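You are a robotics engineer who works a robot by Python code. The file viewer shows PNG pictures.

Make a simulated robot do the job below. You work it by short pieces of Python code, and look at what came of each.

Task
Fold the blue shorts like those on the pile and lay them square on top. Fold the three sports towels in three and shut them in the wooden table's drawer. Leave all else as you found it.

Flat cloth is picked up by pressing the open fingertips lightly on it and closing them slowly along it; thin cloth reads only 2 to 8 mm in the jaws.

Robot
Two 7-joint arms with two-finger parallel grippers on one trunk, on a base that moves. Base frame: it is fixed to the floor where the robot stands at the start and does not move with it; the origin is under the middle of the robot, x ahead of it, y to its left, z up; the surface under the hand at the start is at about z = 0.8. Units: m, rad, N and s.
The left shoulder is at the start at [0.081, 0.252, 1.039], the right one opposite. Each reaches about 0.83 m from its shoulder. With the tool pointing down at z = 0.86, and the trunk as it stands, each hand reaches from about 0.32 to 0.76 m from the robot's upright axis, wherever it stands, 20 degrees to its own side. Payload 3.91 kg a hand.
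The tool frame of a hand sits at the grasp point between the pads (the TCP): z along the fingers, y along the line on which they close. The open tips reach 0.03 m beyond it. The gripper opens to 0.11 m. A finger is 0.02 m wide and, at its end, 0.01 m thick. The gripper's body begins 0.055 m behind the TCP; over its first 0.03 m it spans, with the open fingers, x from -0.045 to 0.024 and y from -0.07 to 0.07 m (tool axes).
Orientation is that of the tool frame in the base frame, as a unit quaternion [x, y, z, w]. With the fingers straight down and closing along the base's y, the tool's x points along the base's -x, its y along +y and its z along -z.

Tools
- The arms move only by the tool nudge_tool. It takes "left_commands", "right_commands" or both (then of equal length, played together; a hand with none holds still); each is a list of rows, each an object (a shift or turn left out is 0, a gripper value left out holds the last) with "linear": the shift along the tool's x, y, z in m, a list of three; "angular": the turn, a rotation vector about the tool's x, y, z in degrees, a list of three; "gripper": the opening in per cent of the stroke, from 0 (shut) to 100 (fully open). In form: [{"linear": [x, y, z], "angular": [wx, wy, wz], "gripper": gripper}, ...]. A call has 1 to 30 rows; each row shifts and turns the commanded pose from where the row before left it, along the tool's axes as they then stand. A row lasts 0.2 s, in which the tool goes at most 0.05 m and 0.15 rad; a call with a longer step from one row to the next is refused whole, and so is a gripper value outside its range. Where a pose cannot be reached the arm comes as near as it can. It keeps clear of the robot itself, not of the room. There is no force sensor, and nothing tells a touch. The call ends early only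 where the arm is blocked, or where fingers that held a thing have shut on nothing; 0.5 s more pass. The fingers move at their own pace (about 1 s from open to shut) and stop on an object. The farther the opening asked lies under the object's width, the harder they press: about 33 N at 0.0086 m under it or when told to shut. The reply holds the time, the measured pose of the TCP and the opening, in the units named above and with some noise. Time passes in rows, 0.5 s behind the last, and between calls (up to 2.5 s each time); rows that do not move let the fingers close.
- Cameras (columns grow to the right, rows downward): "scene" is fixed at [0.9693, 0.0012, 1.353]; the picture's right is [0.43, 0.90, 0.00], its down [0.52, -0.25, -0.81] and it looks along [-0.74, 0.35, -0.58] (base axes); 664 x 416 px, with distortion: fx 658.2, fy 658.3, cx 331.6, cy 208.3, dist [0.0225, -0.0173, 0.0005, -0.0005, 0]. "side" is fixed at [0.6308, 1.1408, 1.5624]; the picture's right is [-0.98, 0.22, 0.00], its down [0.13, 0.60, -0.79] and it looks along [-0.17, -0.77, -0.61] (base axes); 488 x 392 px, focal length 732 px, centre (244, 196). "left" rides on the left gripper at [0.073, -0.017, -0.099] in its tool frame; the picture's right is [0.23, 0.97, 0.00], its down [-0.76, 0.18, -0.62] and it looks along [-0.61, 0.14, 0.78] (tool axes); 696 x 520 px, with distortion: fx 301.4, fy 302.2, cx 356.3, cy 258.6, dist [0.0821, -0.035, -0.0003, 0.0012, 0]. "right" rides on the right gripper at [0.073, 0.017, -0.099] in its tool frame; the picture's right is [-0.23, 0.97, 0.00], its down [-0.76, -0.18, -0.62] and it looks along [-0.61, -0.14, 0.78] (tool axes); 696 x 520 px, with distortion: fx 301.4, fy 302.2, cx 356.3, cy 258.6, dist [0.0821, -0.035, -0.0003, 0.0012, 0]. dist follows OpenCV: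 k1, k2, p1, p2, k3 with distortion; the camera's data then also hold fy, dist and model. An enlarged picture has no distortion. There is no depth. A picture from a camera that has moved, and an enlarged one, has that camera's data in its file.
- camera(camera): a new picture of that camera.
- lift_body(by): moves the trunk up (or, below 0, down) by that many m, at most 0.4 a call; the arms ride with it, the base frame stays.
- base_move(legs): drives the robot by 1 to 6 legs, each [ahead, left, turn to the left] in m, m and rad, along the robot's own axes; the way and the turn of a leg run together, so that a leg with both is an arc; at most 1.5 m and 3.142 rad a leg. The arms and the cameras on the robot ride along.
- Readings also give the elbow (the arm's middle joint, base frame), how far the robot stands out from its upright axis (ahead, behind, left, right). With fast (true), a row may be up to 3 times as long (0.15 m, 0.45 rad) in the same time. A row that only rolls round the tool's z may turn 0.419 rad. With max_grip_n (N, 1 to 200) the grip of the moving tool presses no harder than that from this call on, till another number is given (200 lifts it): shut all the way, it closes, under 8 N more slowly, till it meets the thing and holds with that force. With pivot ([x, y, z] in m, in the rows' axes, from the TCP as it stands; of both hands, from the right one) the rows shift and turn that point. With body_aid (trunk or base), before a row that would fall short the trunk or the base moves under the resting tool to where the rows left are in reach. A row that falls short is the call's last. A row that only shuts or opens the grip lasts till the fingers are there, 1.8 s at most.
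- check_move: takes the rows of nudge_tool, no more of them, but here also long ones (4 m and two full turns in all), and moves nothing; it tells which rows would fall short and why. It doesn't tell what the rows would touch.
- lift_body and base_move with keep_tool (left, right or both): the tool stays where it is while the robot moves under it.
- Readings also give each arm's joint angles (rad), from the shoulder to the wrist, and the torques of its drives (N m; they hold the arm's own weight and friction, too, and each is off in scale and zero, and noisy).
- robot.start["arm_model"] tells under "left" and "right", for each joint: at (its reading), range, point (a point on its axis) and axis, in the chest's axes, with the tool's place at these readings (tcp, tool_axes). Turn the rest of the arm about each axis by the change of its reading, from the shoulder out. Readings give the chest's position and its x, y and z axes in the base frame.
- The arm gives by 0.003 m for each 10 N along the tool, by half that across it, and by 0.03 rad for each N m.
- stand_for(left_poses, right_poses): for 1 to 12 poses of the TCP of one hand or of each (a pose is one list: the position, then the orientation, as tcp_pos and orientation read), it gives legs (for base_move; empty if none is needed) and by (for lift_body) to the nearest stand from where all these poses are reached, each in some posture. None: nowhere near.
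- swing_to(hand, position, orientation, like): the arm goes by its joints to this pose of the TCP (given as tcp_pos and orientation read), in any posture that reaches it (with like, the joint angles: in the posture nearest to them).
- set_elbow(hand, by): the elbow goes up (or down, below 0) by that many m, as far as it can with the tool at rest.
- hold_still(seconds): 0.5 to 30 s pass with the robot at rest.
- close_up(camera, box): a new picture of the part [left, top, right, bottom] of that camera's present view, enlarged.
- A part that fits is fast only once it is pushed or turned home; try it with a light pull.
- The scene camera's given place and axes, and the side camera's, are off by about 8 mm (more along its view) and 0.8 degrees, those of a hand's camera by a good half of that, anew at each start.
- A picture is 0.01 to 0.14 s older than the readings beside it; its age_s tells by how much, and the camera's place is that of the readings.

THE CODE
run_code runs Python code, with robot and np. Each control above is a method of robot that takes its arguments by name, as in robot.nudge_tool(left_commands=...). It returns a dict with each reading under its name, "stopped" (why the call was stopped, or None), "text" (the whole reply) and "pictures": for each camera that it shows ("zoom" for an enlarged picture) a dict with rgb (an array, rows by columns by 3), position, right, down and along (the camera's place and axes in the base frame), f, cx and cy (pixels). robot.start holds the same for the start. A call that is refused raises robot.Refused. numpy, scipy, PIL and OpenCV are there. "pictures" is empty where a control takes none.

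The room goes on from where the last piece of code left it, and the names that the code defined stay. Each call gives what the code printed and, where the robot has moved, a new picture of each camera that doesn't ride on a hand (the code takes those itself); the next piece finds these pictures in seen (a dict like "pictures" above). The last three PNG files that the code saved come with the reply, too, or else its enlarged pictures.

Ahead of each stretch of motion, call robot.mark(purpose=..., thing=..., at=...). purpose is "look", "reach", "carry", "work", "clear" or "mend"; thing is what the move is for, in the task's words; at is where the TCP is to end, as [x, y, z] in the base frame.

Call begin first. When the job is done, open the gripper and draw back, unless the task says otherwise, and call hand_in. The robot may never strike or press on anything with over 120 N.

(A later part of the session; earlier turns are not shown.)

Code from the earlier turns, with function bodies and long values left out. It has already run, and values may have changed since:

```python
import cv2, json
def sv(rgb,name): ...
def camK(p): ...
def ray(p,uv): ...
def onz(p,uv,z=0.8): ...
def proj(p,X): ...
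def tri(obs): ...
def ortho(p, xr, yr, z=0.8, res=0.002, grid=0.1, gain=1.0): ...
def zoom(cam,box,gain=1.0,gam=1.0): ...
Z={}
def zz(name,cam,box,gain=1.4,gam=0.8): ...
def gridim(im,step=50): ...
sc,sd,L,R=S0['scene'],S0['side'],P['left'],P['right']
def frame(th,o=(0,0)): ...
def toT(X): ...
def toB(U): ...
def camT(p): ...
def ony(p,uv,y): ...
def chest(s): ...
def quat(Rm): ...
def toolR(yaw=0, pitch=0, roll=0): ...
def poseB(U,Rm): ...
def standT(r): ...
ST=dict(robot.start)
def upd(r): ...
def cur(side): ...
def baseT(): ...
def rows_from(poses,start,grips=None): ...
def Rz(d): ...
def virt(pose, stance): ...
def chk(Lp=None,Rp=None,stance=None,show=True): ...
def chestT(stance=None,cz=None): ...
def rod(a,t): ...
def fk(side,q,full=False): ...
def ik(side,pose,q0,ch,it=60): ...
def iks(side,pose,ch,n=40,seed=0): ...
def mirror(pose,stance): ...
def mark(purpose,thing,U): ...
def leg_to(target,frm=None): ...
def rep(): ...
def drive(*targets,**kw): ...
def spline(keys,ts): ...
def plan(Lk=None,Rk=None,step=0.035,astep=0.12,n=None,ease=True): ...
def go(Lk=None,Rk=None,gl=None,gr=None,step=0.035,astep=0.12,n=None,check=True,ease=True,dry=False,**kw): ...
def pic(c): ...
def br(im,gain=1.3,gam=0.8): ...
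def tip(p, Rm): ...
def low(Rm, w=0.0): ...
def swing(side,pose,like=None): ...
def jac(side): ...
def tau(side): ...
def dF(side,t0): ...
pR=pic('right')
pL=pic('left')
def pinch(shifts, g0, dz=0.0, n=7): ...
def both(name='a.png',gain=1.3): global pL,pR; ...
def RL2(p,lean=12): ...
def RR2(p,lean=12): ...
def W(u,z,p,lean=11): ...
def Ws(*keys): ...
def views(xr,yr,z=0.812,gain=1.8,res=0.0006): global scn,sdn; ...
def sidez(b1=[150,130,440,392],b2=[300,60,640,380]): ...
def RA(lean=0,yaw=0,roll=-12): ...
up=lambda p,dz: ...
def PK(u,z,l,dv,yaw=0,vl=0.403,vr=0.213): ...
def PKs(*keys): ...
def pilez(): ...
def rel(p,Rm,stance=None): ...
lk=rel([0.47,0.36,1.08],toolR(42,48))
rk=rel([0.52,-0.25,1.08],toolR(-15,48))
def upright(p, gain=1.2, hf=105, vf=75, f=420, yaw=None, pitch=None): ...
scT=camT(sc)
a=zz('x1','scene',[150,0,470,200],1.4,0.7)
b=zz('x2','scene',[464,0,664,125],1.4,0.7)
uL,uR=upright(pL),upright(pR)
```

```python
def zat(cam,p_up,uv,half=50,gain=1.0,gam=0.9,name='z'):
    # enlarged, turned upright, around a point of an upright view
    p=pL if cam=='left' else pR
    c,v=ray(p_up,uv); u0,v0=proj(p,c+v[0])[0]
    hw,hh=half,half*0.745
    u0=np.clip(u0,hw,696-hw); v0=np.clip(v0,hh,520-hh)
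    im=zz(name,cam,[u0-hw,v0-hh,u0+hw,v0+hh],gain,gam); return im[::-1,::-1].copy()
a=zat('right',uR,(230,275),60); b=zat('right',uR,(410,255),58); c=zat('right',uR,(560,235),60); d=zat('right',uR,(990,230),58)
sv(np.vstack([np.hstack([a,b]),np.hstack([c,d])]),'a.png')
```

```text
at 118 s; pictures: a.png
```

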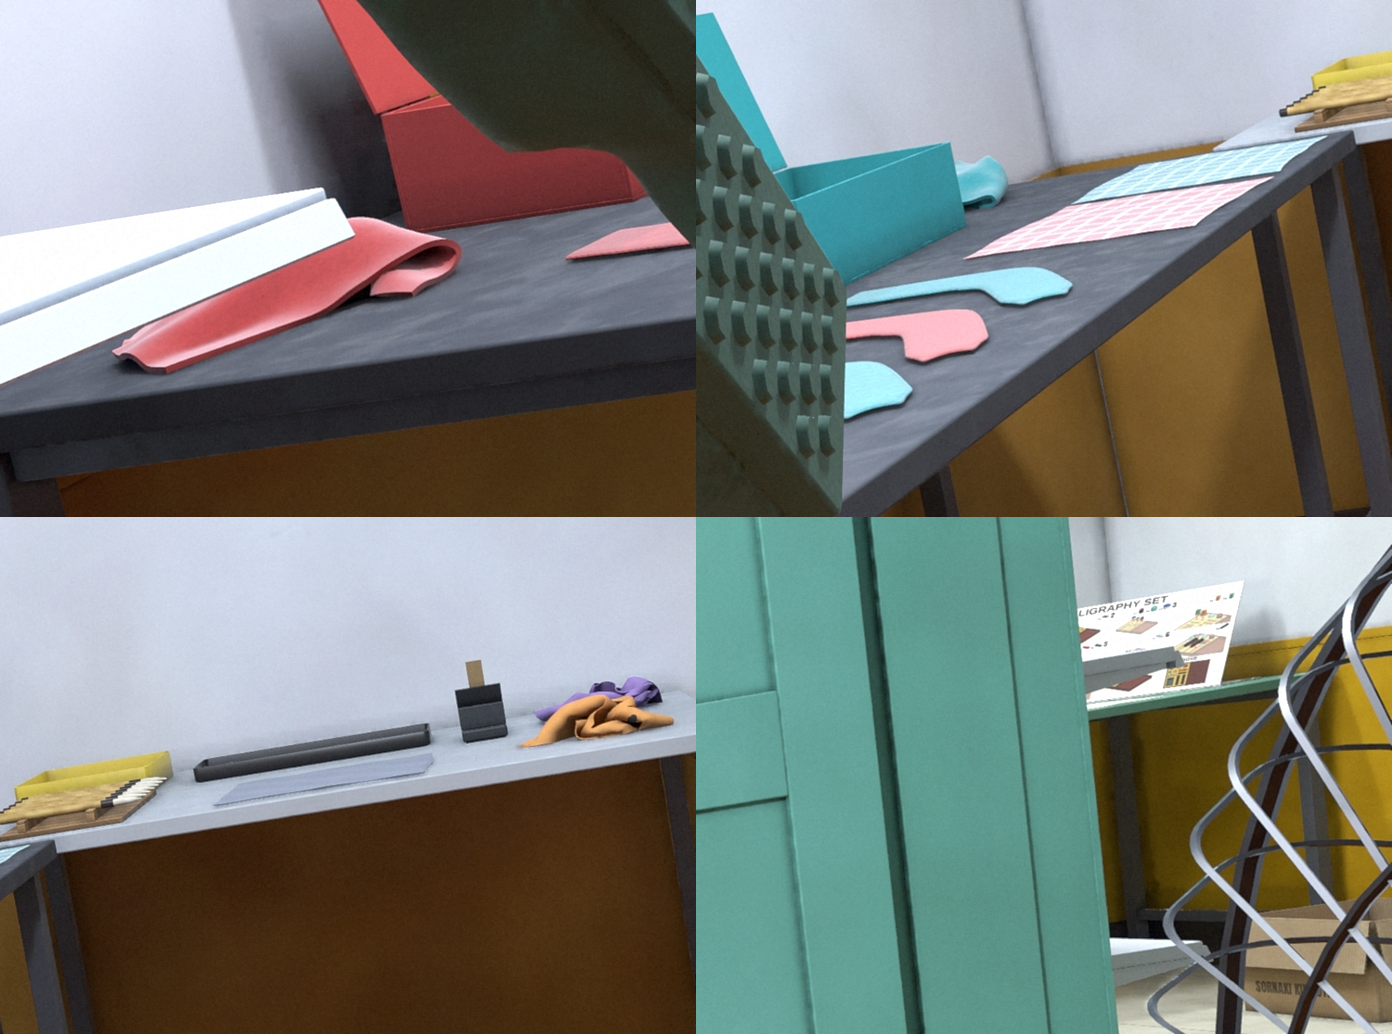

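```python
b=baseT()
mark('look',"wooden table's drawer",rel([0.52,-0.25,1.08],np.eye(3),(b[0],b[1],55))[0])
r=drive((b[0],b[1],55)); rep()
both(); uL,uR=upright(pL),upright(pR); sv(gridim(uL['rgb'],100),'a.png'); sv(gridim(uR['rgb'],100),'b.png')
```

```text
left [-0.8636  0.7192  1.0798] z [-0.1   0.74 -0.67] y [-0.99 -0.13  0.  ] w 0.1099 q [ 2.62  1.08 -1.49  2.25  1.19 -2.01  1.65] elb [-1.14  0.63  1.12]
right [-0.3322  0.4162  1.0797] z [ 0.57  0.48 -0.67] y [-0.65  0.76  0.  ] w 0.1099 q [ 2.67  0.92 -1.58  2.18 -1.93  1.66 -1.68] elb [-0.27  0.07  1.15]
base [-0.832  0.131 55.479] chest [-0.8    0.181  1.051] t 120.8 stopped None
at 121 s; pictures: scene, side, a.png, b.png
```

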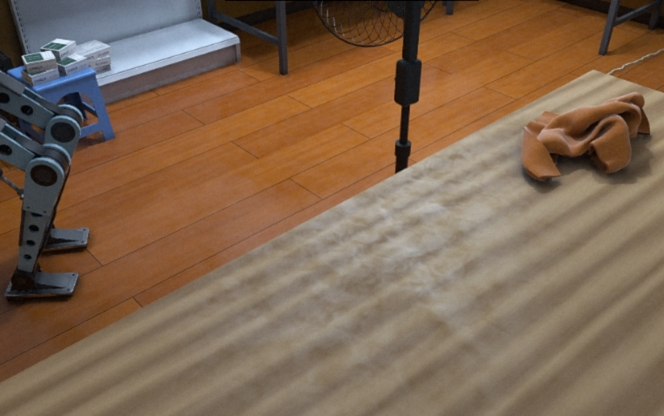

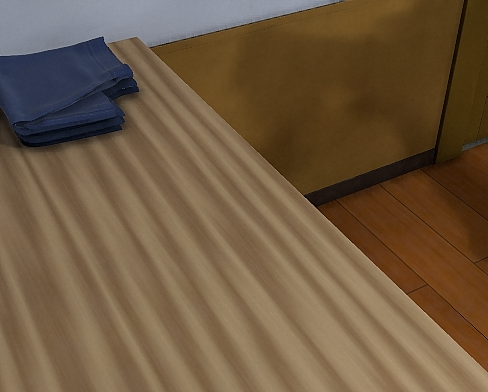

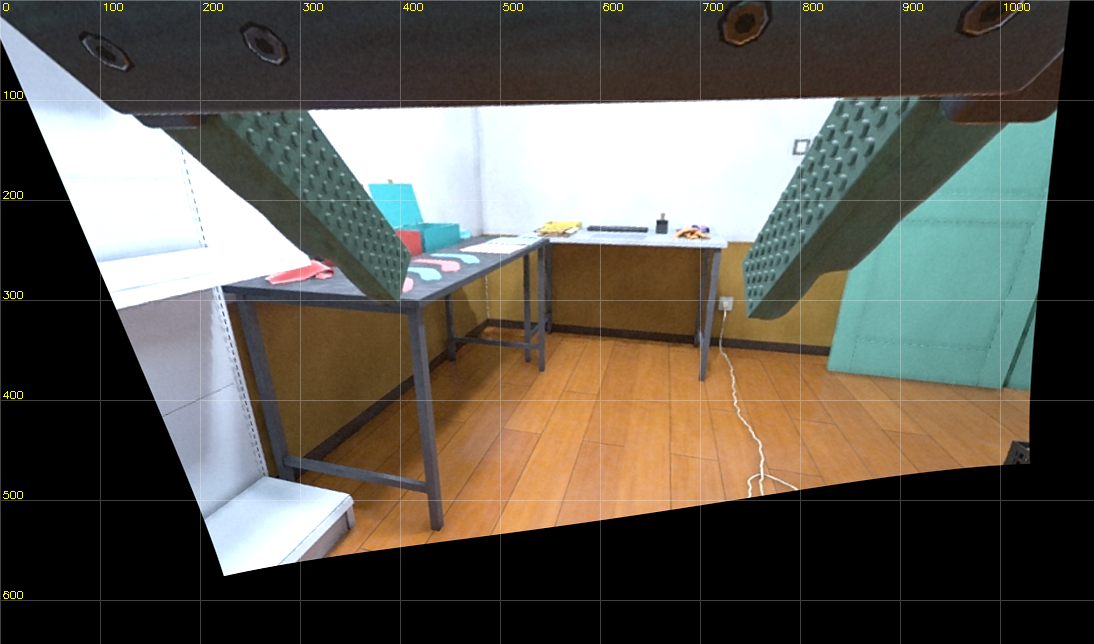

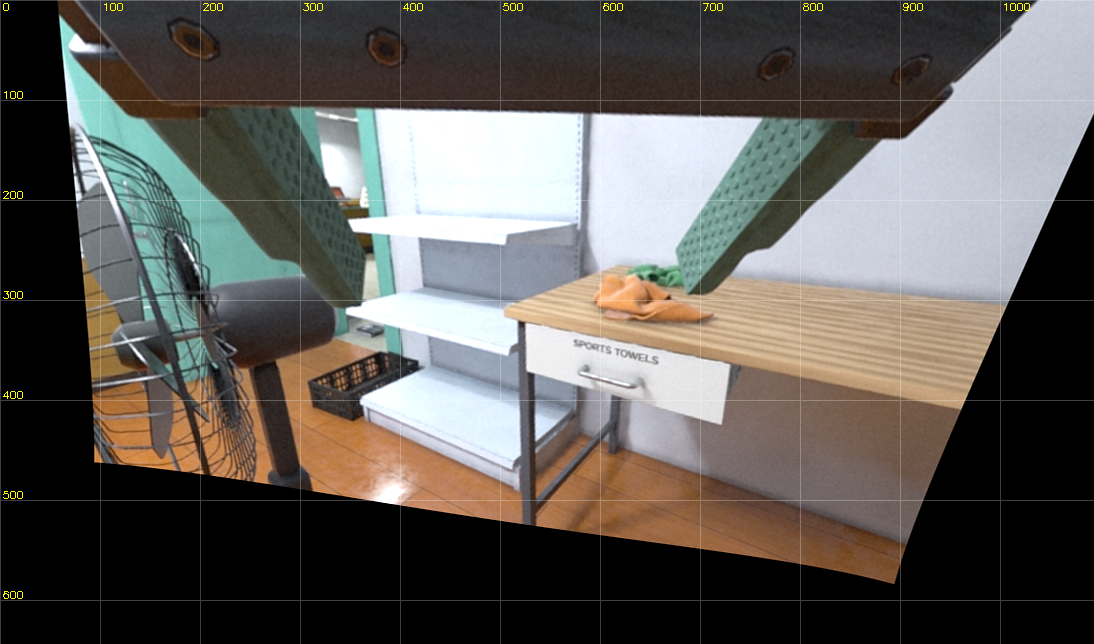

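```python
a=zat('right',uR,(630,360),85,name='d1'); b=zat('right',uR,(640,290),58,name='d2'); sv(np.hstack([a,b]),'a.png')
pD=pR
def onu(p,uv,u):
    c,v=ray(p,uv); t=(u-c[0])/v[:,0]; return np.squeeze(c+v*t[:,None])
print('table corner',onz(uR,(504,310),0.8).round(3))
print('front',onu(uR,[(526,323),(731,362),(722,424),(527,371)],0.36).round(3))
print('handle',onu(uR,[(580,374),(636,388)],0.325).round(3))
print('leg',onu(uR,[(522,325),(530,520)],0.38).round(3))
print('fan pole',tri([(uR,(289,480)),(scT,(407,62))]))
for uv in [(335,305),(100,135),(255,470)]:
    print(onu(uR,uv,-0.2).round(2), ony(uR,uv,1.0).round(2))
```

```text
table corner [0.347 0.967 0.8  ]
front [[0.36  0.91  0.773]
 [0.36  0.443 0.777]
 [0.36  0.443 0.645]
 [0.36  0.91  0.645]]
handle [[0.325 0.741 0.692]
 [0.325 0.611 0.693]]
leg [[0.38  0.937 0.757]
 [0.38  0.922 0.155]]
fan pole (array([-0.17905341,  1.00293443,  0.64084152]), [0.0009612595221565744, 0.000961259522156808])
[-0.2   0.76  0.97] [-0.06  1.    0.9 ]
[-0.2   1.33  1.17] [-0.28  1.    1.14]
[-0.2   1.06  0.65] [-0.22  1.    0.69]
at 121 s; pictures: a.png
```

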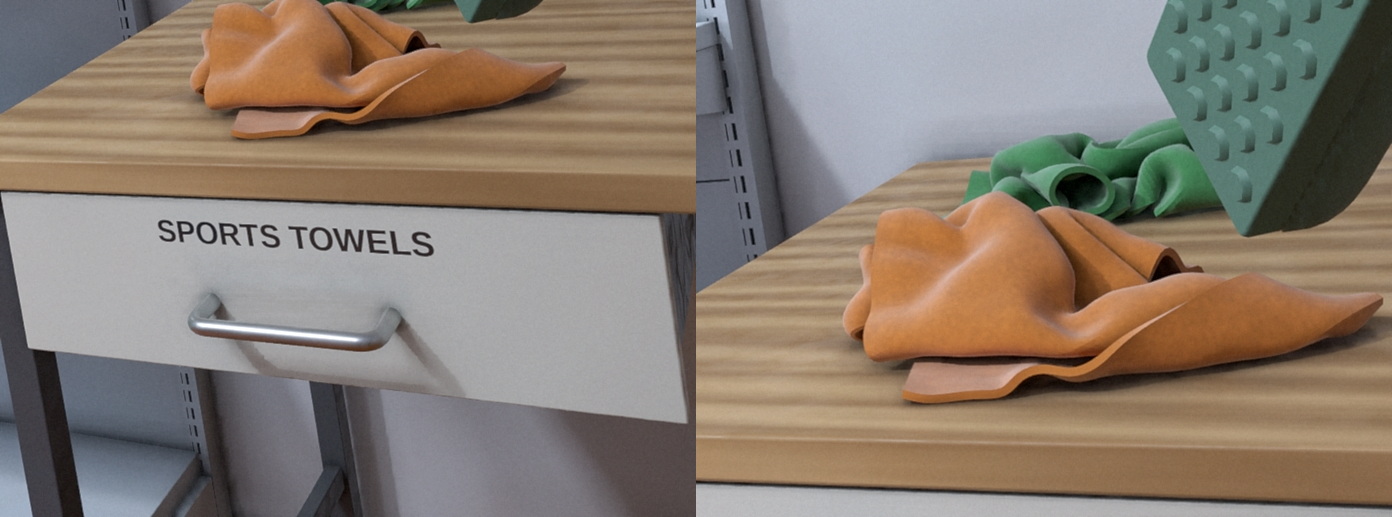

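```python
lk=rel([0.55,0.12,1.07],toolR(-10,22)); rk=rel([0.58,-0.16,1.07],toolR(5,22))
sG=(0.14,0.42,33)
mark('reach','green sports towel',[0.8,0.75,0.9])
r=go([lk],[rk],astep=0.135); rep()
for s in [(-0.5,0.1,5),(-0.05,0.14,5),(0.05,0.28,19),sG]:
    print([rel(Rz(-baseT()[2])@(toT(ST[k])-[*baseT()[:2],0]),np.eye(3),s)[0].round(2) for k in ('left_elbow','left_tcp_pos','right_elbow')])
```

```text
left err mm [ 0.1 -0.2  0.1] deg 0.1 w 0.1099 N 8
right err mm [-0.8  0.1 -0.2] deg 0.18 w 0.1099 N 8
left [-0.6186  0.6516  1.0701] z [ 0.26  0.27 -0.93] y [-0.71  0.7  -0.  ] w 0.1099 q [ 2.48  0.52 -1.37  1.69  1.57 -1.68  1.  ] elb [-0.95  0.65  1.14]
right [-0.3718  0.518   1.0698] z [ 0.18  0.33 -0.93] y [-0.87  0.49  0.  ] w 0.1099 q [ 2.57  0.6  -1.52  1.62 -1.53  1.61 -2.2 ] elb [-0.3   0.18  1.16]
base [-0.832  0.131 55.479] chest [-0.8    0.181  1.051] t 122.8 stopped None
[array([-0.18,  0.53,  1.14]), array([0.04, 0.27, 1.07]), array([-0.12, -0.28,  1.16])]
[array([0.27, 0.57, 1.14]), array([0.49, 0.31, 1.07]), array([ 0.33, -0.24,  1.16])]
[array([0.26, 0.77, 1.14]), array([0.53, 0.57, 1.07]), array([0.51, 0.  , 1.16])]
[array([0.23, 0.95, 1.14]), array([0.54, 0.82, 1.07]), array([0.65, 0.26, 1.16])]
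at 123 s; pictures: scene, side
```

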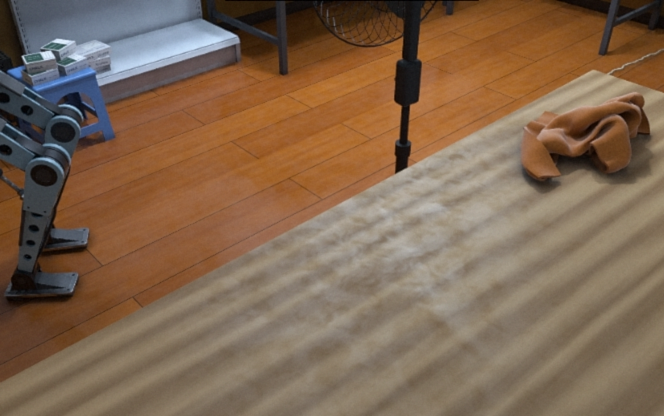

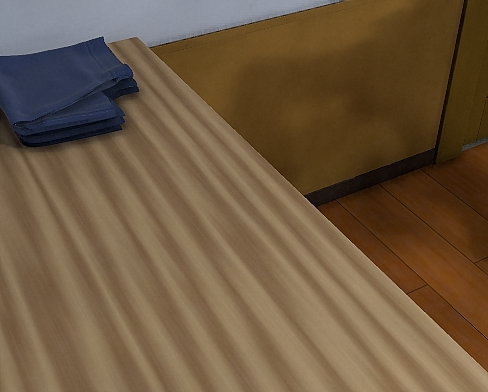

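```python
r=drive((-0.5,0.1,5),(-0.05,0.14,5),sG); rep(); both()
sv(np.hstack([ortho(p,(0.3,1.1),(0.4,1.2),z=0.81,res=0.0012,grid=0.05,gain=1.3) for p in (pL,pR)]),'o.png')
```

```text
left [0.5321 0.8175 1.0698] z [ 0.35  0.15 -0.93] y [-0.39  0.92  0.  ] w 0.1099 q [ 2.48  0.53 -1.37  1.69  1.57 -1.69  1.  ] elb [0.22 0.95 1.14]
right [0.7101 0.5994 1.0698] z [ 0.3   0.23 -0.93] y [-0.62  0.79  0.  ] w 0.1099 q [ 2.57  0.6  -1.52  1.62 -1.53  1.61 -2.2 ] elb [0.65 0.26 1.16]
base [ 0.133  0.413 33.134] chest [0.186 0.452 1.05 ] t 130.2 stopped None
at 130 s; pictures: scene, side, a.png, o.png
```

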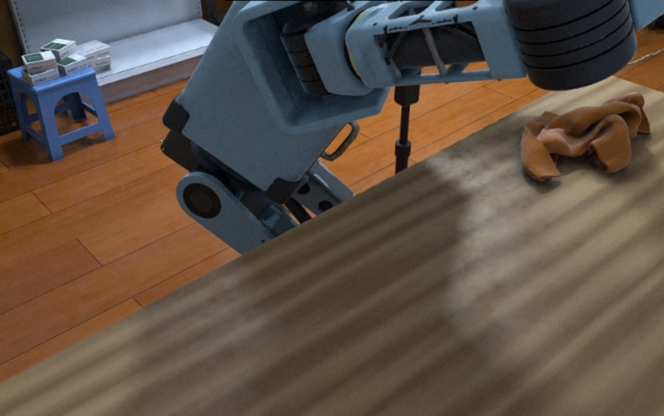

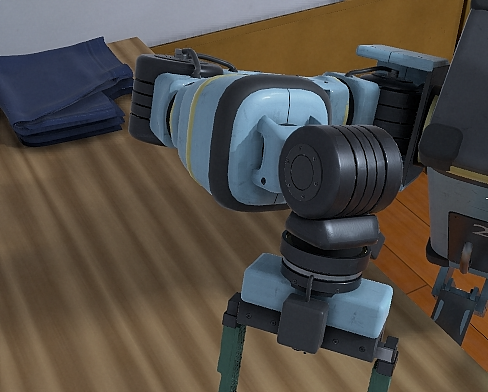

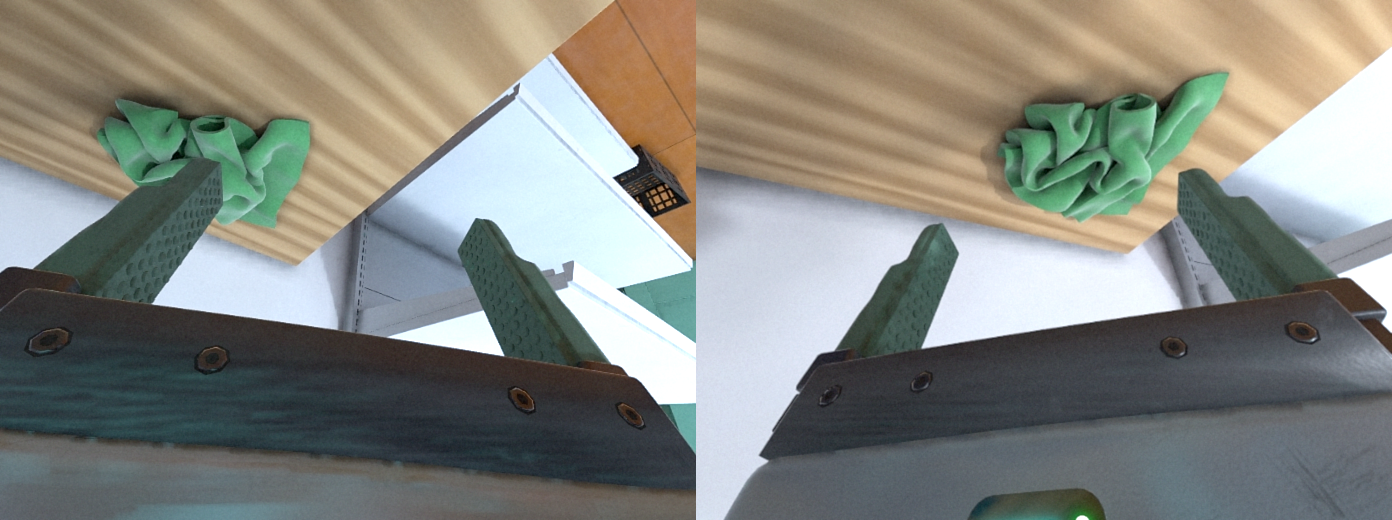

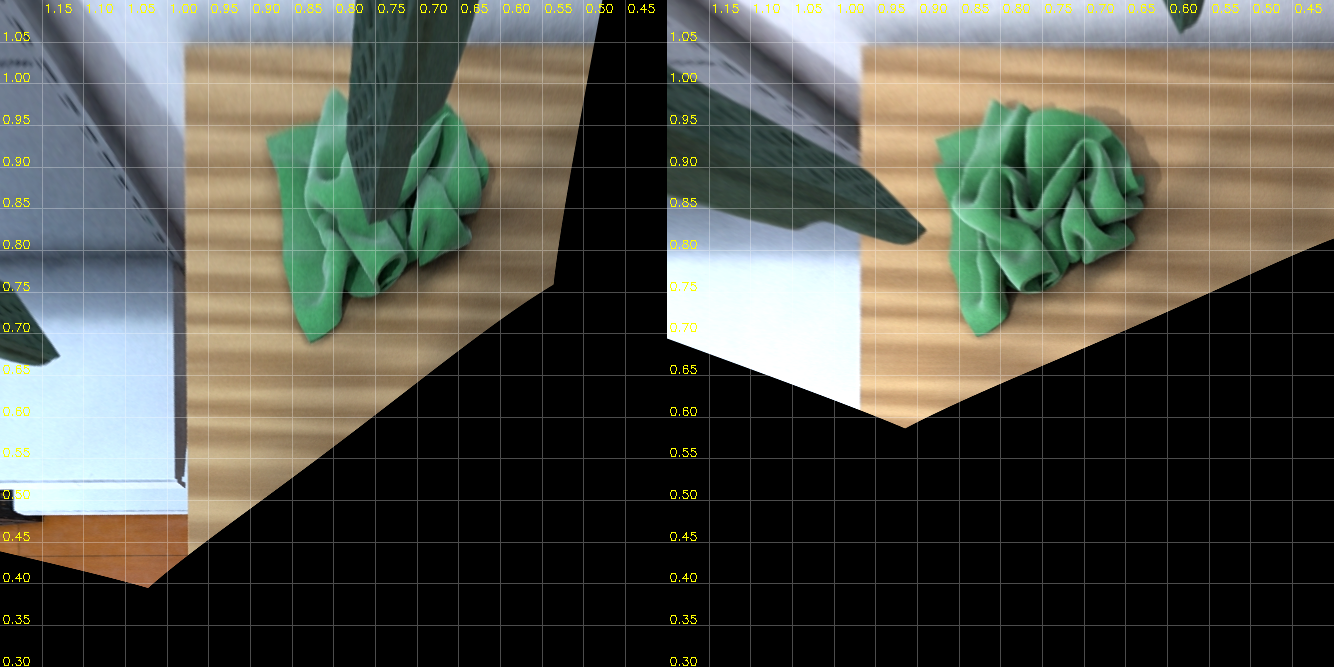

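```python
def zup(name,cam,box,gain=1.15,gam=0.85,s=1.0):
    im=zz(name,cam,box,gain,gam)[::-1,::-1].copy()
    q=camT(Z[name]); H,Wd=im.shape[:2]
    q=dict(q); q['right']=-q['right']; q['down']=-q['down']; q['cx']=Wd-1-q['cx']; q['cy']=H-1-q['cy']
    if s!=1:
        im=cv2.resize(im,None,fx=s,fy=s,interpolation=cv2.INTER_CUBIC); q['f']*=s; q['cx']=(q['cx']+0.5)*s-0.5; q['cy']=(q['cy']+0.5)*s-0.5
        if q.get('fy'): q['fy']*=s
    q['rgb']=im; Z[name]=q; return q
gl1=zup('gl1','left',[85,70,325,250],s=1.6); gr1=zup('gr1','right',[290,55,540,240],s=1.6)
sv(gridim(gl1['rgb'],100),'a.png'); sv(gridim(gr1['rgb'],100),'b.png')
```

```text
at 130 s; pictures: a.png, b.png
```

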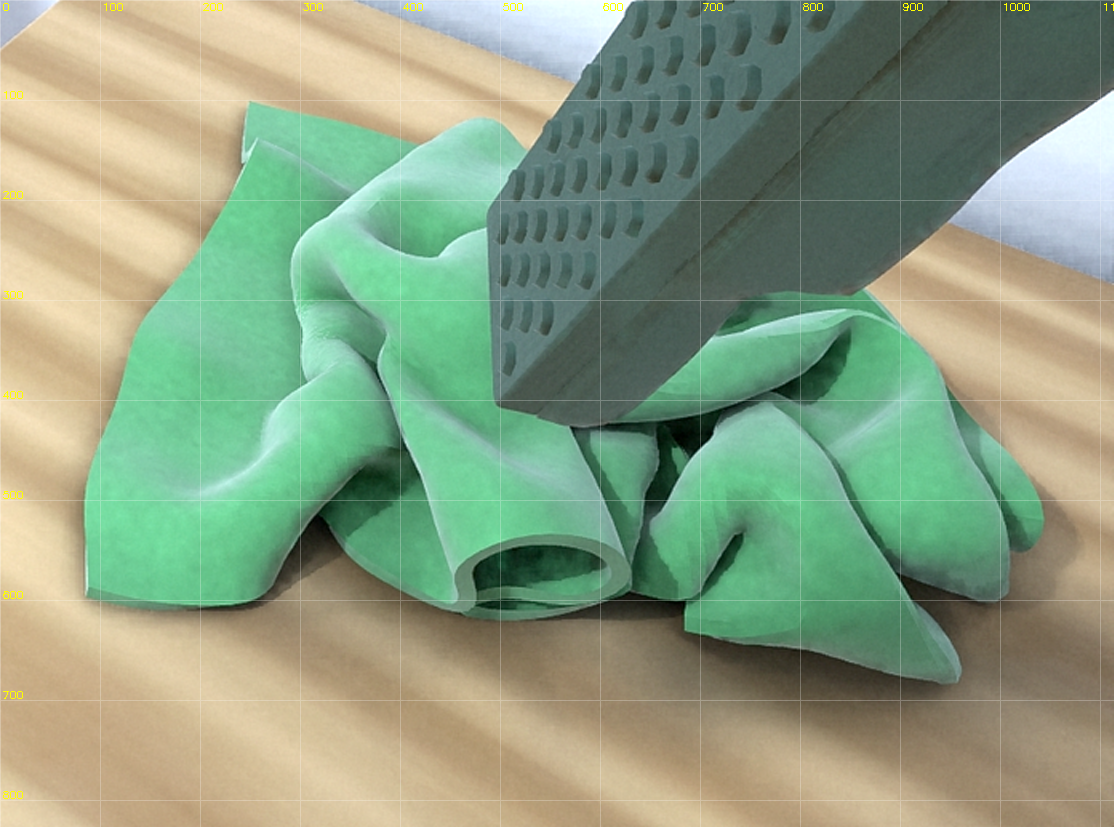

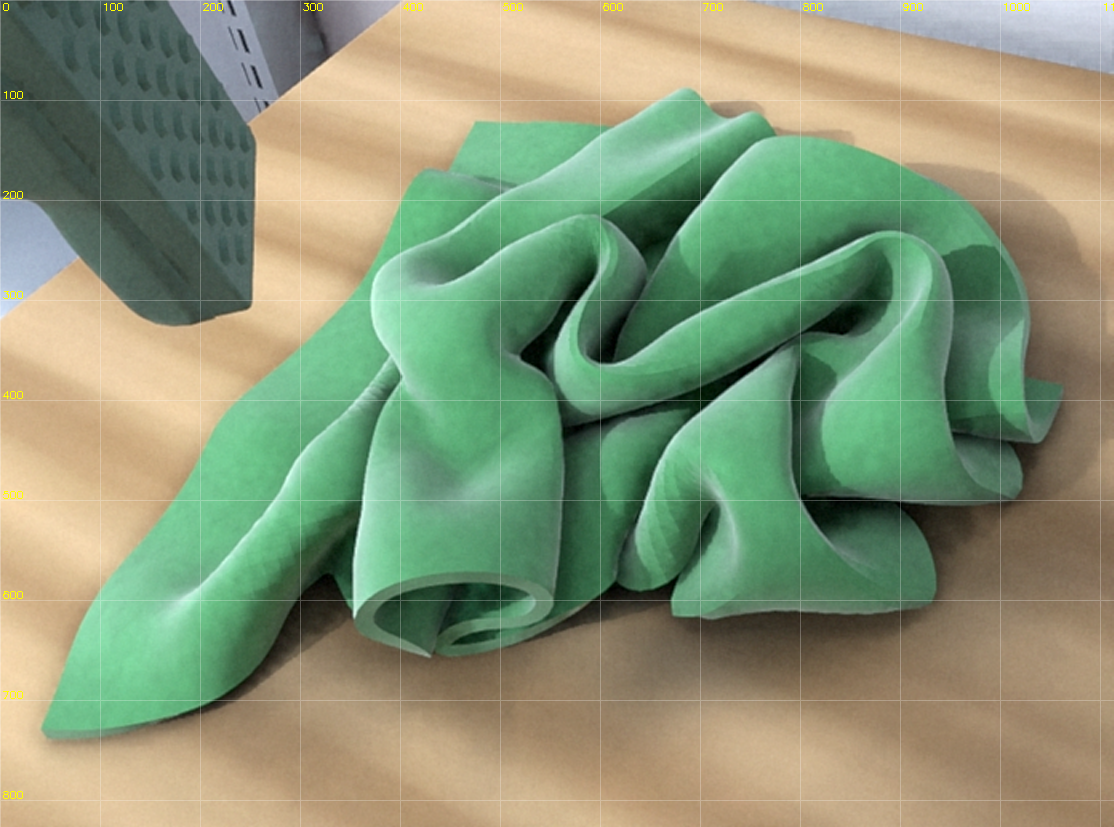

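```python
for n,a,b in [('A',(86,594),(43,732)),('B',(248,101),(475,122)),('pleat',(257,140),(424,170)),('C',(684,628),(672,610)),('edge mid',(142,320),(228,410)),('ridge A',(200,492),(178,607)),('heap',(300,250),(376,285)),('heap far',(485,120),(688,89)),('A2',(255,600),(220,700))]:
    X,e=tri([(gl1,a),(gr1,b)]); print(n,X.round(3),np.round(e,4))
uD=upright(pD)
print('upper shelf',tri([(pL,(572,263)),(uD,(505,234))]),'lower',tri([(pL,(519,86)),(uD,(507,346))]))
sv(ortho(gr1,(0.62,1.02),(0.6,0.95),z=0.806,res=0.0005,grid=0.025,gain=1.0),'o.png')
```

```text
A [0.696 0.832 0.804] [0.0025 0.0025]
B [0.937 0.883 0.807] [0.0013 0.0013]
pleat [0.89  0.865 0.825] [0.0005 0.0005]
C [0.782 0.698 0.811] [0.0016 0.0016]
edge mid [0.788 0.861 0.813] [0.0005 0.0005]
ridge A [0.731 0.817 0.818] [0.0001 0.0001]
heap [0.827 0.828 0.837] [0.0013 0.0013]
heap far [0.968 0.8   0.822] [0.0012 0.0012]
A2 [0.72  0.794 0.808] [0.0016 0.0016]
upper shelf (array([0.55723724, 1.11531239, 0.95225369]), [0.005131809351924909, 0.005131809351925147]) lower (array([0.56473169, 1.12835894, 0.5990188 ]), [0.002063368668779639, 0.0020633686687797905])
at 130 s; pictures: o.png
```

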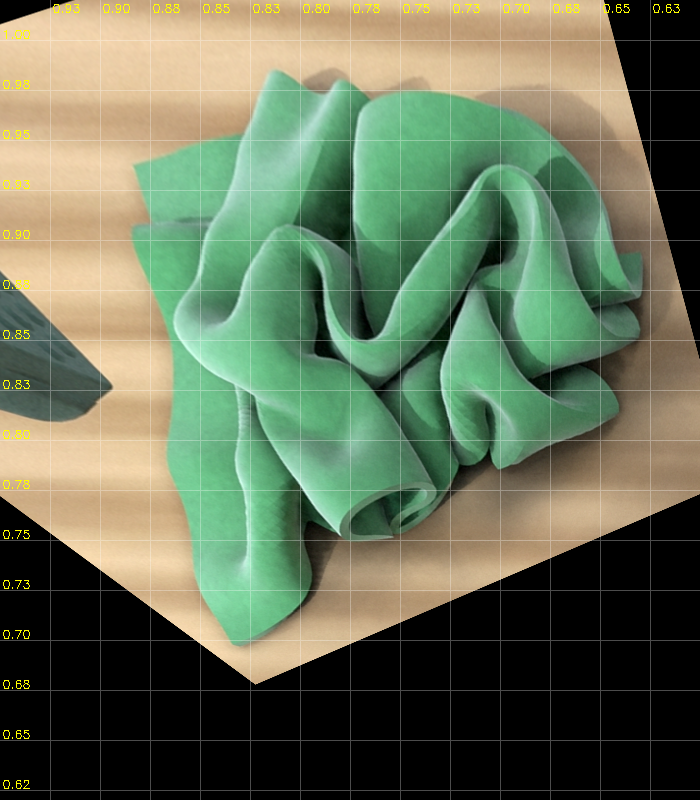

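```python
def edge_grip(e,yaw,pitch,d=0.032,out=0.010,sgn=1,z=0.80):
    # e: point on the cloth's edge; sgn=+1: the cloth lies on the tool's -y side
    Rm=toolR(yaw,pitch); y=Rm[:,1]*sgn
    c=np.array([e[0],e[1],z])+y*(out-d)/2
    return c,Rm,(d+out)/0.11*100,-y*((d+out)/2-0.004)
cA,RAa,gA,shA=edge_grip((0.715,0.842),25,8); cB,RBb,gB,shB=edge_grip((0.921,0.878),17,20,d=0.030)
print(cA,gA,shA,cB,gB,shB)
for s in [(0.19,0.56,42),(0.19,0.57,38),(0.2,0.55,45)]:
    Lp=[tip(cA+[0,0,0.08],RAa),tip(cA+[0,0,0.003],RAa),tip([0.68,0.74,1.15],toolR(10,10))]; Rp=[tip(cB+[0,0,0.08],RBb),tip(cB+[0,0,0.005],RBb),tip([0.86,0.62,1.15],toolR(-10,25))]
    print(s); chk(Lp,Rp,s)
    for side,ps in (('left',Lp),('right',Rp)):
        q=ST[side+'_joint angles']
        for p in ps:
            q,e,pts=ik(side,p,q,chestT(s)); print(side,q.round(2),round(e,4),pts[3].round(2),pts[5].round(2))
```

```text
[0.7196488  0.83203061 0.8       ] 38.18181818181819 [ 0.00718451 -0.01540723 -0.        ] [0.92392372 0.86843695 0.8       ] 36.36363636363637 [ 0.00467795 -0.01530088 -0.        ]
(0.19, 0.56, 42)
left hand would fall short: row 1, 2, 3 (row 1: the arm would meet the robot's body; short by 0.032 m and 0.035 rad; no clear posture reaches the last pose from here; it does with the base 0.0 m ahead and -0.2 to the left; with body_aid the robot looks for a place from which the rows are in reach)
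left [ 2.26 -0.33 -1.53  0.78  1.54 -1.55  0.82] 0.0 [0.4  0.91 1.07] [0.69 0.82 1.1 ]
left [ 2.14 -0.32 -1.61  0.81  1.48 -1.44  0.84] 0.0003 [0.4  0.91 1.03] [0.69 0.82 1.02]
left [ 2.81 -0.37 -1.48  0.62  2.01 -1.76  0.63] 0.0454 [0.35 0.85 1.22] [0.62 0.77 1.35]
right [ 2.28  0.4  -1.68  0.9  -1.73  1.39 -2.19] 0.0 [0.72 0.57 1.08] [0.85 0.85 1.09]
right [ 2.17  0.4  -1.71  0.91 -1.77  1.27 -2.14] 0.0002 [0.72 0.57 1.04] [0.85 0.85 1.01]
right [ 2.94  0.87 -1.76  1.49 -1.56  1.98 -1.74] 0.0035 [0.7  0.37 1.2 ] [0.77 0.64 1.35]
(0.19, 0.57, 38)
left hand would fall short: row 3 (row 3: the arm would meet the robot's body; short by 0.261 m and 0.192 rad; no clear posture reaches the last pose from here; it does with the base 0.0 m ahead and -0.1 to the left and the trunk moved by 0.15; with body_aid the robot looks for a place from which the rows are in reach)
left [ 2.26 -0.21 -1.54  0.94  1.53 -1.56  0.93] 0.0001 [0.41 0.94 1.07] [0.69 0.82 1.1 ]
left [ 2.14 -0.21 -1.61  0.97  1.47 -1.45  0.95] 0.0002 [0.41 0.94 1.03] [0.69 0.82 1.02]
left [ 2.93 -0.37 -1.73  0.61  2.27 -1.72  0.58] 0.0198 [0.36 0.84 1.25] [0.63 0.75 1.37]
right [ 2.27  0.28 -1.67  0.79 -1.72  1.38 -2.25] 0.0 [0.7  0.58 1.07] [0.85 0.85 1.09]
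right [ 2.16  0.29 -1.7   0.81 -1.76  1.26 -2.2 ] 0.0002 [0.71 0.57 1.04] [0.85 0.85 1.01]
right [ 2.88  0.8  -1.69  1.45 -1.57  1.97 -1.77] 0.0 [0.69 0.37 1.2 ] [0.77 0.64 1.35]
(0.2, 0.55, 45)
left hand would fall short: row 1, 2, 3 (row 1: the arm would meet the robot's body; short by 0.044 m and 0.035 rad; no clear posture reaches the last pose from here; it does with the base 0.0 m ahead and -0.2 to the left and the trunk moved by 0.15; with body_aid the robot looks for a place from which the rows are in reach)
right hand would fall short: row 3 (row 3: joint 1, 6 at its end (1 is at the shoulder); short by 0.008 m and 0.017 rad; another posture of the arm reaches the last pose; with body_aid the robot looks for a place from which the rows are in reach)
left [ 2.28 -0.37 -1.57  0.75  1.59 -1.53  0.78] 0.0007 [0.39 0.89 1.08] [0.69 0.82 1.1 ]
left [ 2.16 -0.37 -1.65  0.78  1.53 -1.42  0.8 ] 0.0003 [0.39 0.9  1.04] [0.69 0.82 1.02]
left [ 2.81 -0.37 -1.32  0.67  1.87 -1.76  0.63] 0.0532 [0.35 0.85 1.23] [0.61 0.76 1.37]
right [ 2.29  0.49 -1.69  1.01 -1.74  1.4  -2.11] 0.0 [0.74 0.56 1.08] [0.85 0.85 1.09]
right [ 2.18  0.49 -1.73  1.02 -1.78  1.28 -2.07] 0.0001 [0.74 0.56 1.04] [0.85 0.85 1.01]
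right [ 2.94  0.94 -1.74  1.56 -1.58  1.98 -1.69] 0.0197 [0.73 0.37 1.19] [0.77 0.64 1.34]
at 130 s; pictures: scene, side
```

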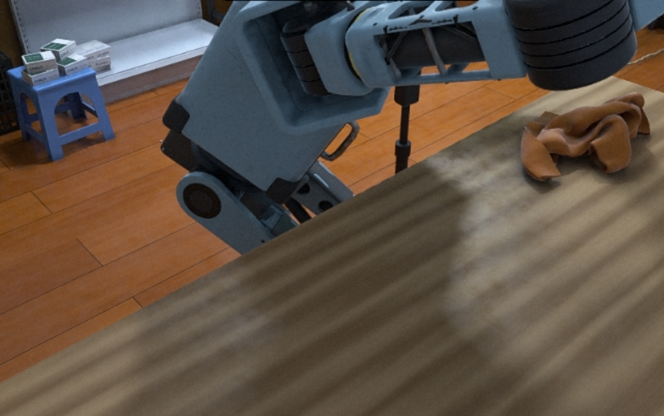

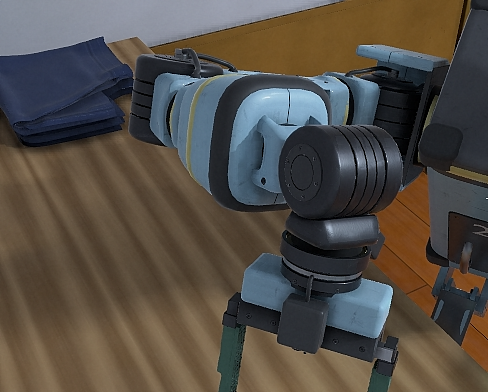

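```python
sdT=camT(sd)
X,e=tri([(sdT,(362,197)),(scT,(194,250))]); s=(0.168,-0.08,-25.88); print('left lower bumper',(Rz(-s[2])@(X-[s[0],s[1],0])).round(3),e)
X,e=tri([(sdT,(228,22)),(scT,(178,120))]); print('left upper bumper',(Rz(-s[2])@(X-[s[0],s[1],0])).round(3),e)
robot_state=ST
for s in [(0.21,0.57,33),(0.22,0.58,30)]:
    Lp=[tip(cA+[0,0,0.08],RAa),tip(cA+[0,0,0.003],RAa),tip([0.66,0.82,1.1],toolR(0,15))]; Rp=[tip(cB+[0,0,0.08],RBb),tip(cB+[0,0,0.005],RBb),tip([0.84,0.70,1.1],toolR(-10,25))]
    print(s); chk(Lp,Rp,s)
    for side,ps in (('left',Lp),('right',Rp)):
        q=ST[side+'_joint angles']
        for p in ps:
            q,e,pts=ik(side,p,q,chestT(s)); print(side,q.round(2),round(e,4),pts[3].round(2),pts[5].round(2))
```

```text
left lower bumper [-0.026  0.169  0.732] [0.002921705833000923, 0.0029217058330008403]
left upper bumper [0.219 0.165 1.078] [0.007093510452392939, 0.007093510452392888]
(0.21, 0.57, 33)
every row is in reach
left [ 2.26  0.   -1.54  1.24  1.53 -1.57  1.1 ] 0.0001 [0.43 0.99 1.07] [0.69 0.82 1.1 ]
left [ 2.15  0.01 -1.62  1.26  1.45 -1.46  1.12] 0.0001 [0.43 0.99 1.03] [0.69 0.82 1.02]
left [ 2.59  0.11 -1.29  1.35  1.75 -1.77  0.74] 0.0 [0.39 1.   1.19] [0.6  0.82 1.31]
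right [ 2.27  0.12 -1.67  0.7  -1.7   1.37 -2.27] 0.0 [0.7  0.58 1.07] [0.85 0.85 1.09]
right [ 2.16  0.13 -1.7   0.72 -1.75  1.26 -2.22] 0.0003 [0.7  0.58 1.04] [0.85 0.85 1.01]
right [ 2.71  0.53 -1.61  1.42 -1.58  1.9  -1.58] 0.0 [0.71 0.43 1.2 ] [0.75 0.72 1.3 ]
(0.22, 0.58, 30)
every row is in reach
left [ 2.26  0.09 -1.54  1.38  1.54 -1.58  1.2 ] 0.0001 [0.45 1.01 1.08] [0.69 0.82 1.1 ]
left [ 2.15  0.1  -1.62  1.39  1.44 -1.47  1.22] 0.0001 [0.45 1.01 1.04] [0.69 0.82 1.02]
left [ 2.59  0.18 -1.29  1.45  1.78 -1.78  0.83] 0.0 [0.4  1.02 1.19] [0.6  0.82 1.31]
right [ 2.27  0.07 -1.66  0.7  -1.7   1.37 -2.26] 0.0 [0.7  0.58 1.07] [0.85 0.85 1.09]
right [ 2.16  0.08 -1.7   0.72 -1.75  1.26 -2.22] 0.0003 [0.7  0.58 1.04] [0.85 0.85 1.01]
right [ 2.71  0.49 -1.6   1.43 -1.57  1.89 -1.58] 0.0 [0.71 0.43 1.2 ] [0.75 0.72 1.3 ]
at 130 s; pictures: scene, side
```

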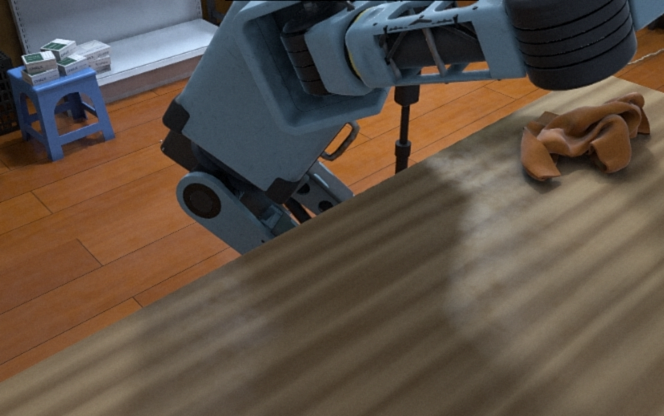

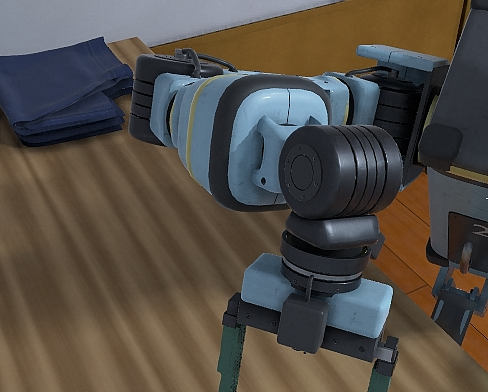

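```python
sA=(0.20,0.57,32)
aL=tip(cA+[-0.01,0,0.11],RAa); aR=tip(cB+[-0.015,0,0.11],RBb)
r=go([virt(aL,sA)],[virt(aR,sA)],gl=gA,gr=gB)
r=drive(sA); rep(); both()
sv(np.hstack([ortho(pL,(0.65,0.85),(0.72,0.94),z=0.806,res=0.0004,grid=0.02,gain=1.2),ortho(pR,(0.82,1.02),(0.74,0.96),z=0.806,res=0.0004,grid=0.02,gain=1.2)]),'o.png')
```

```text
left err mm [ 0.5 -1.  -0. ] deg 0.24 w 0.0416 N 7
right err mm [-0.5  0.1  0.3] deg 0.19 w 0.0406 N 7
left [0.7033 0.8276 0.9396] z [ 0.13  0.06 -0.99] y [-0.42  0.91 -0.  ] w 0.0416 q [ 2.3   0.02 -1.49  1.25  1.55 -1.63  1.1 ] elb [0.42 0.98 1.09]
right [0.8958 0.8635 0.9378] z [ 0.32  0.1  -0.94] y [-0.3   0.96 -0.  ] w 0.0406 q [ 2.31  0.08 -1.64  0.64 -1.7   1.42 -2.3 ] elb [0.68 0.58 1.09]
base [ 0.198  0.57  32.389] chest [0.252 0.604 1.049] t 133.8 stopped None
Traceback (most recent call last):
  File "code66", line 6, in <module>
    sv(np.hstack([ortho(pL,(0.65,0.85),(0.72,0.94),z=0.806,res=0.0004,grid=0.02,gain=1.2),ortho(pR,(0.82,1.02),(0.74,0.96),z=0.806,res=0.0004,grid=0.02,gain=1.2)]),'o.png')
       ~~~~~~~~~^^^^^^^^^^^^^^^^^^^^^^^^^^^^^^^^^^^^^^^^^^^^^^^^^^^^^^^^^^^^^^^^^^^^^^^^^^^^^^^^^^^^^^^^^^^^^^^^^^^^^^^^^^^^^^^^^^^^^^^^^^^^^^^^^^^^^^^^^^^^^^^^^^^
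ValueError: all the input array dimensions except for the concatenation axis must match exactly, but along dimension 0, the array at index 0 has size 500 and the array at index 1 has size 501
at 134 s; pictures: scene, side, a.png
```

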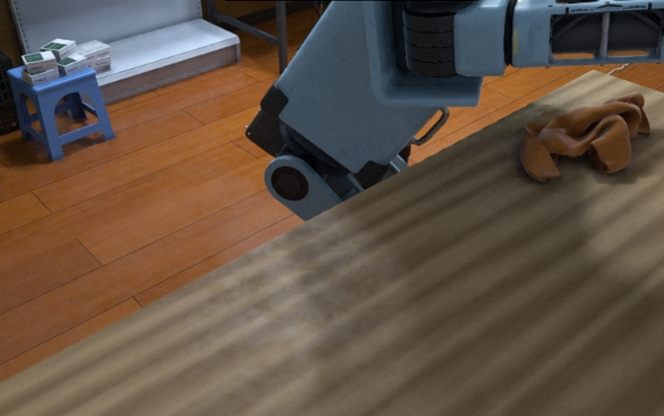

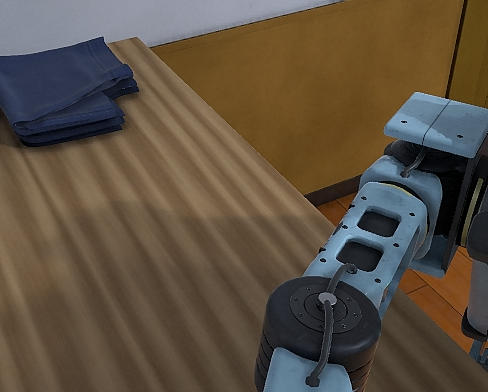

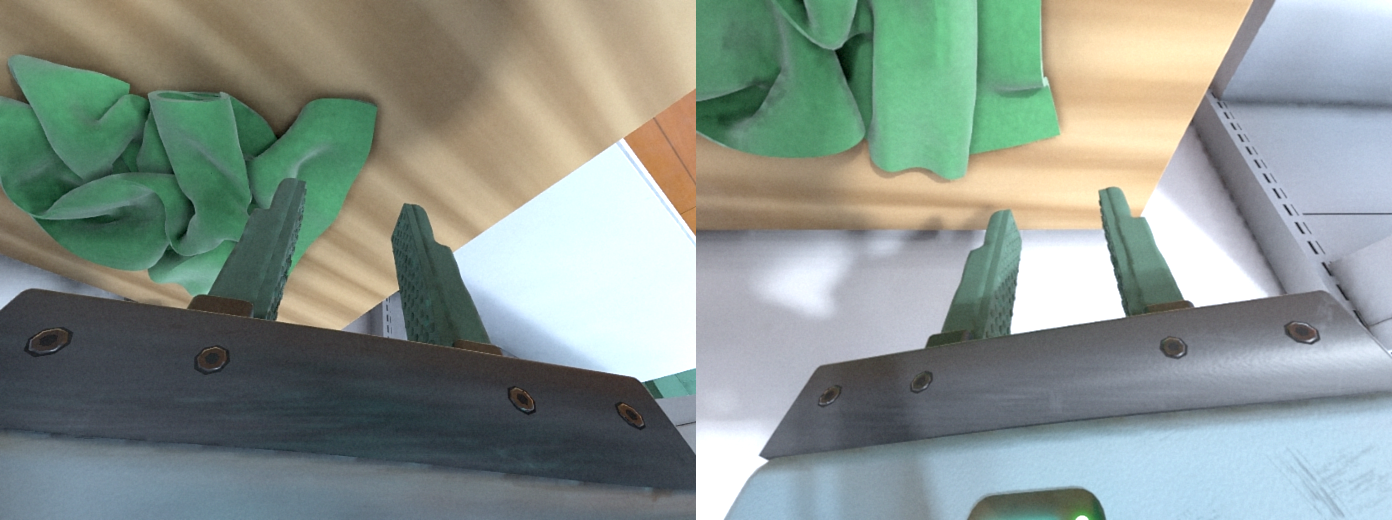

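```python
def hs(*ims):
    H=max(i.shape[0] for i in ims); return np.hstack([np.pad(i,((0,H-i.shape[0]),(0,4),(0,0))) for i in ims])
def vs(*ims):
    Wd=max(i.shape[1] for i in ims); return np.vstack([np.pad(i,((0,4),(0,Wd-i.shape[1]),(0,0))) for i in ims])
def dots(im,xr,yr,res,pts,col=(255,0,0)):
    for p in pts: cv2.circle(im,(int(round((yr[1]-p[1])/res)),int(round((xr[1]-p[0])/res))),2,col,-1)
    return im
def fingers(c,Rm,g):
    w=g/100*0.11; P_=[]
    x=Rm[:,0].copy(); x[2]=0; x/=np.linalg.norm(x)
    for s in (1,-1):
        for a in (w/2,w/2+0.01):
            for b_ in np.linspace(-0.01,0.01,5): P_.append(np.array(c)+s*a*Rm[:,1]+b_*x)
    return P_
def showgrip(p,c,Rm,g,z=0.806,half=0.1,gain=1.2):
    xr,yr=(c[0]-half,c[0]+half),(c[1]-half,c[1]+half)
    return dots(ortho(p,xr,yr,z=z,res=half/250,grid=0.02,gain=gain),xr,yr,half/250,fingers(c,Rm,g))
sv(hs(showgrip(pL,cA,RAa,gA),showgrip(pR,cB,RBb,gB)),'o.png')
print(tri([(pL,(377,104)),(gr1,(43,732))]),tri([(pR,(1059-696,134)),(gl1,(248,101))]))
```

```text
(array([0.69363205, 0.82925324, 0.808953  ]), [0.0031236308492230483, 0.0031236308492230097]) (array([0.92943419, 0.88097217, 0.81408787]), [0.0008145099605723401, 0.0008145099605724444])
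at 134 s; pictures: o.png
```

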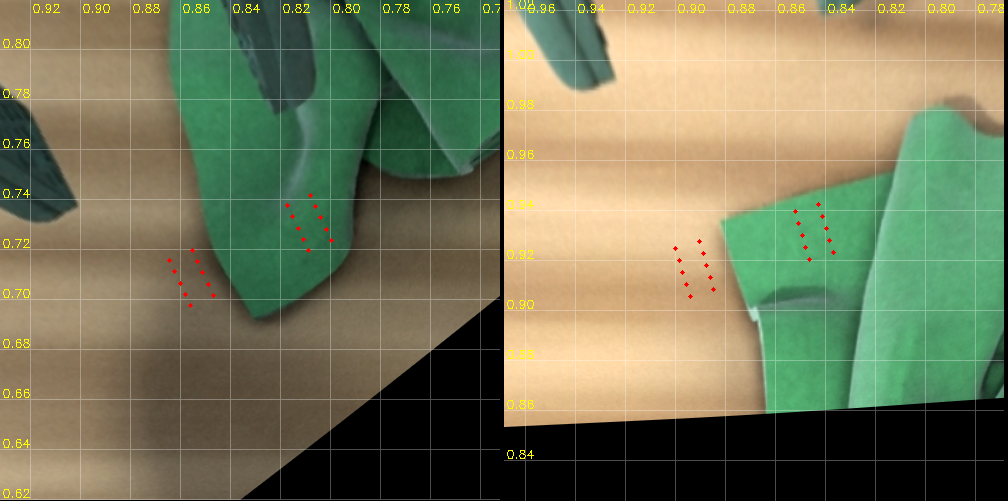

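```python
RAa=toolR(25,8,-6); RBb=toolR(17,20,-6)
cA2=cA+[-0.001,0.002,0]; cB2=cB+[-0.002,-0.002,0]
t0={s:tau(s) for s in ('left','right')}
r=go([tip(cA2+[0,0,0.04],RAa),tip(cA2+[0,0,0.004],RAa)],[tip(cB2+[0.002,0,0.04],RBb),tip(cB2+[0,0,0.005],RBb)],step=0.018)
for s in t0: print(s,dF(s,t0[s]).round(1))
both()
```

```text
left err mm [-0.7  0.3  3.5] deg 0.19 w 0.0413 N 6
right err mm [-1.3 -1.3  4.7] deg 0.69 w 0.0403 N 6
left [0.4 4.  6.6]
right [0.2 1.2 7.5]
at 135 s; pictures: scene, side, a.png
```

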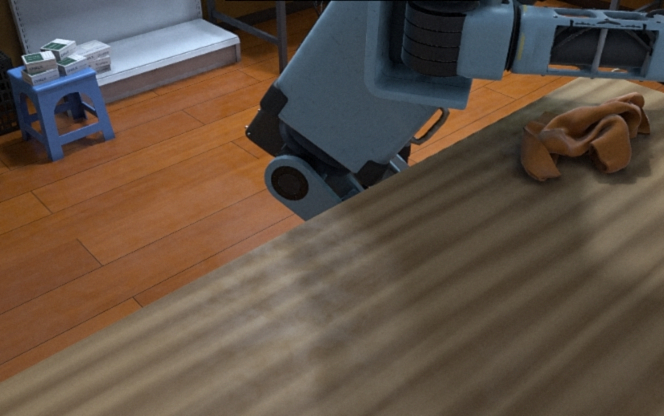

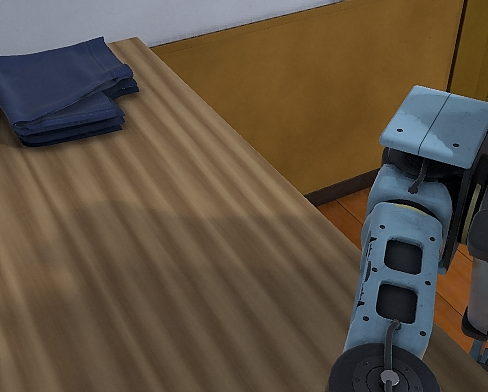

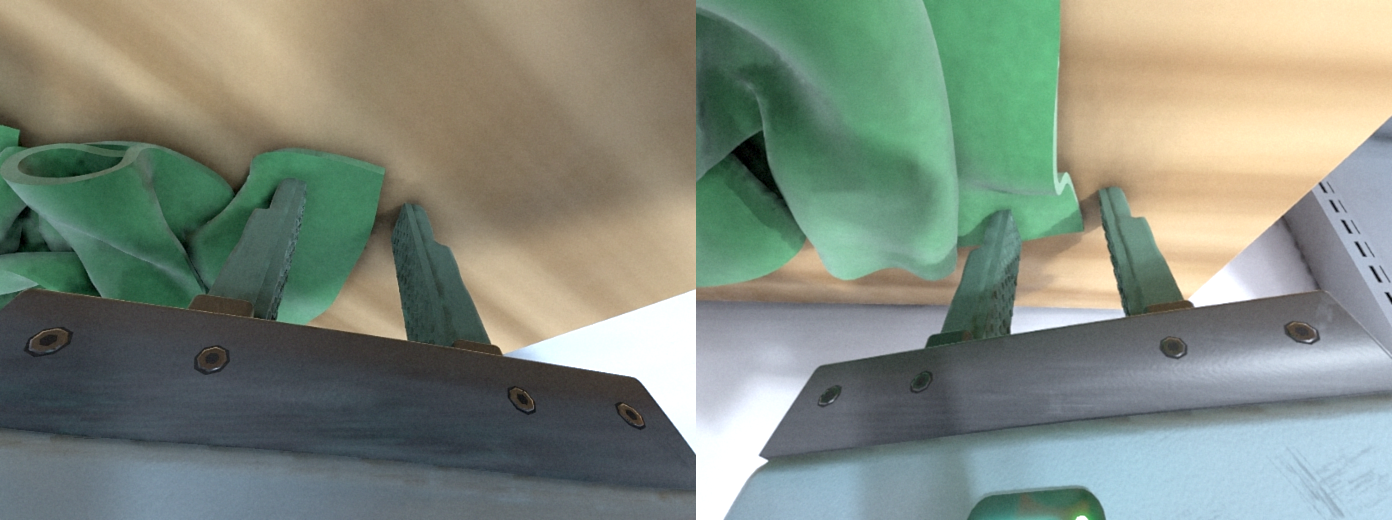

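```python
r=pinch({'left':shA,'right':shB+[-0.002,0,0]},{'left':gA,'right':gB},dz=0.001,n=6)
a=zz('x1','left',[240,110,480,290],1.3); b=zz('x2','right',[240,120,480,300],1.3); sv(np.hstack([a,b]),'b.png')
```

```text
left err mm [-1.3  0.2  2. ] w 0.0059 None
right err mm [-0.2  0.3  2.8] w 0.0056 None
at 137 s; pictures: scene, side, b.png
```

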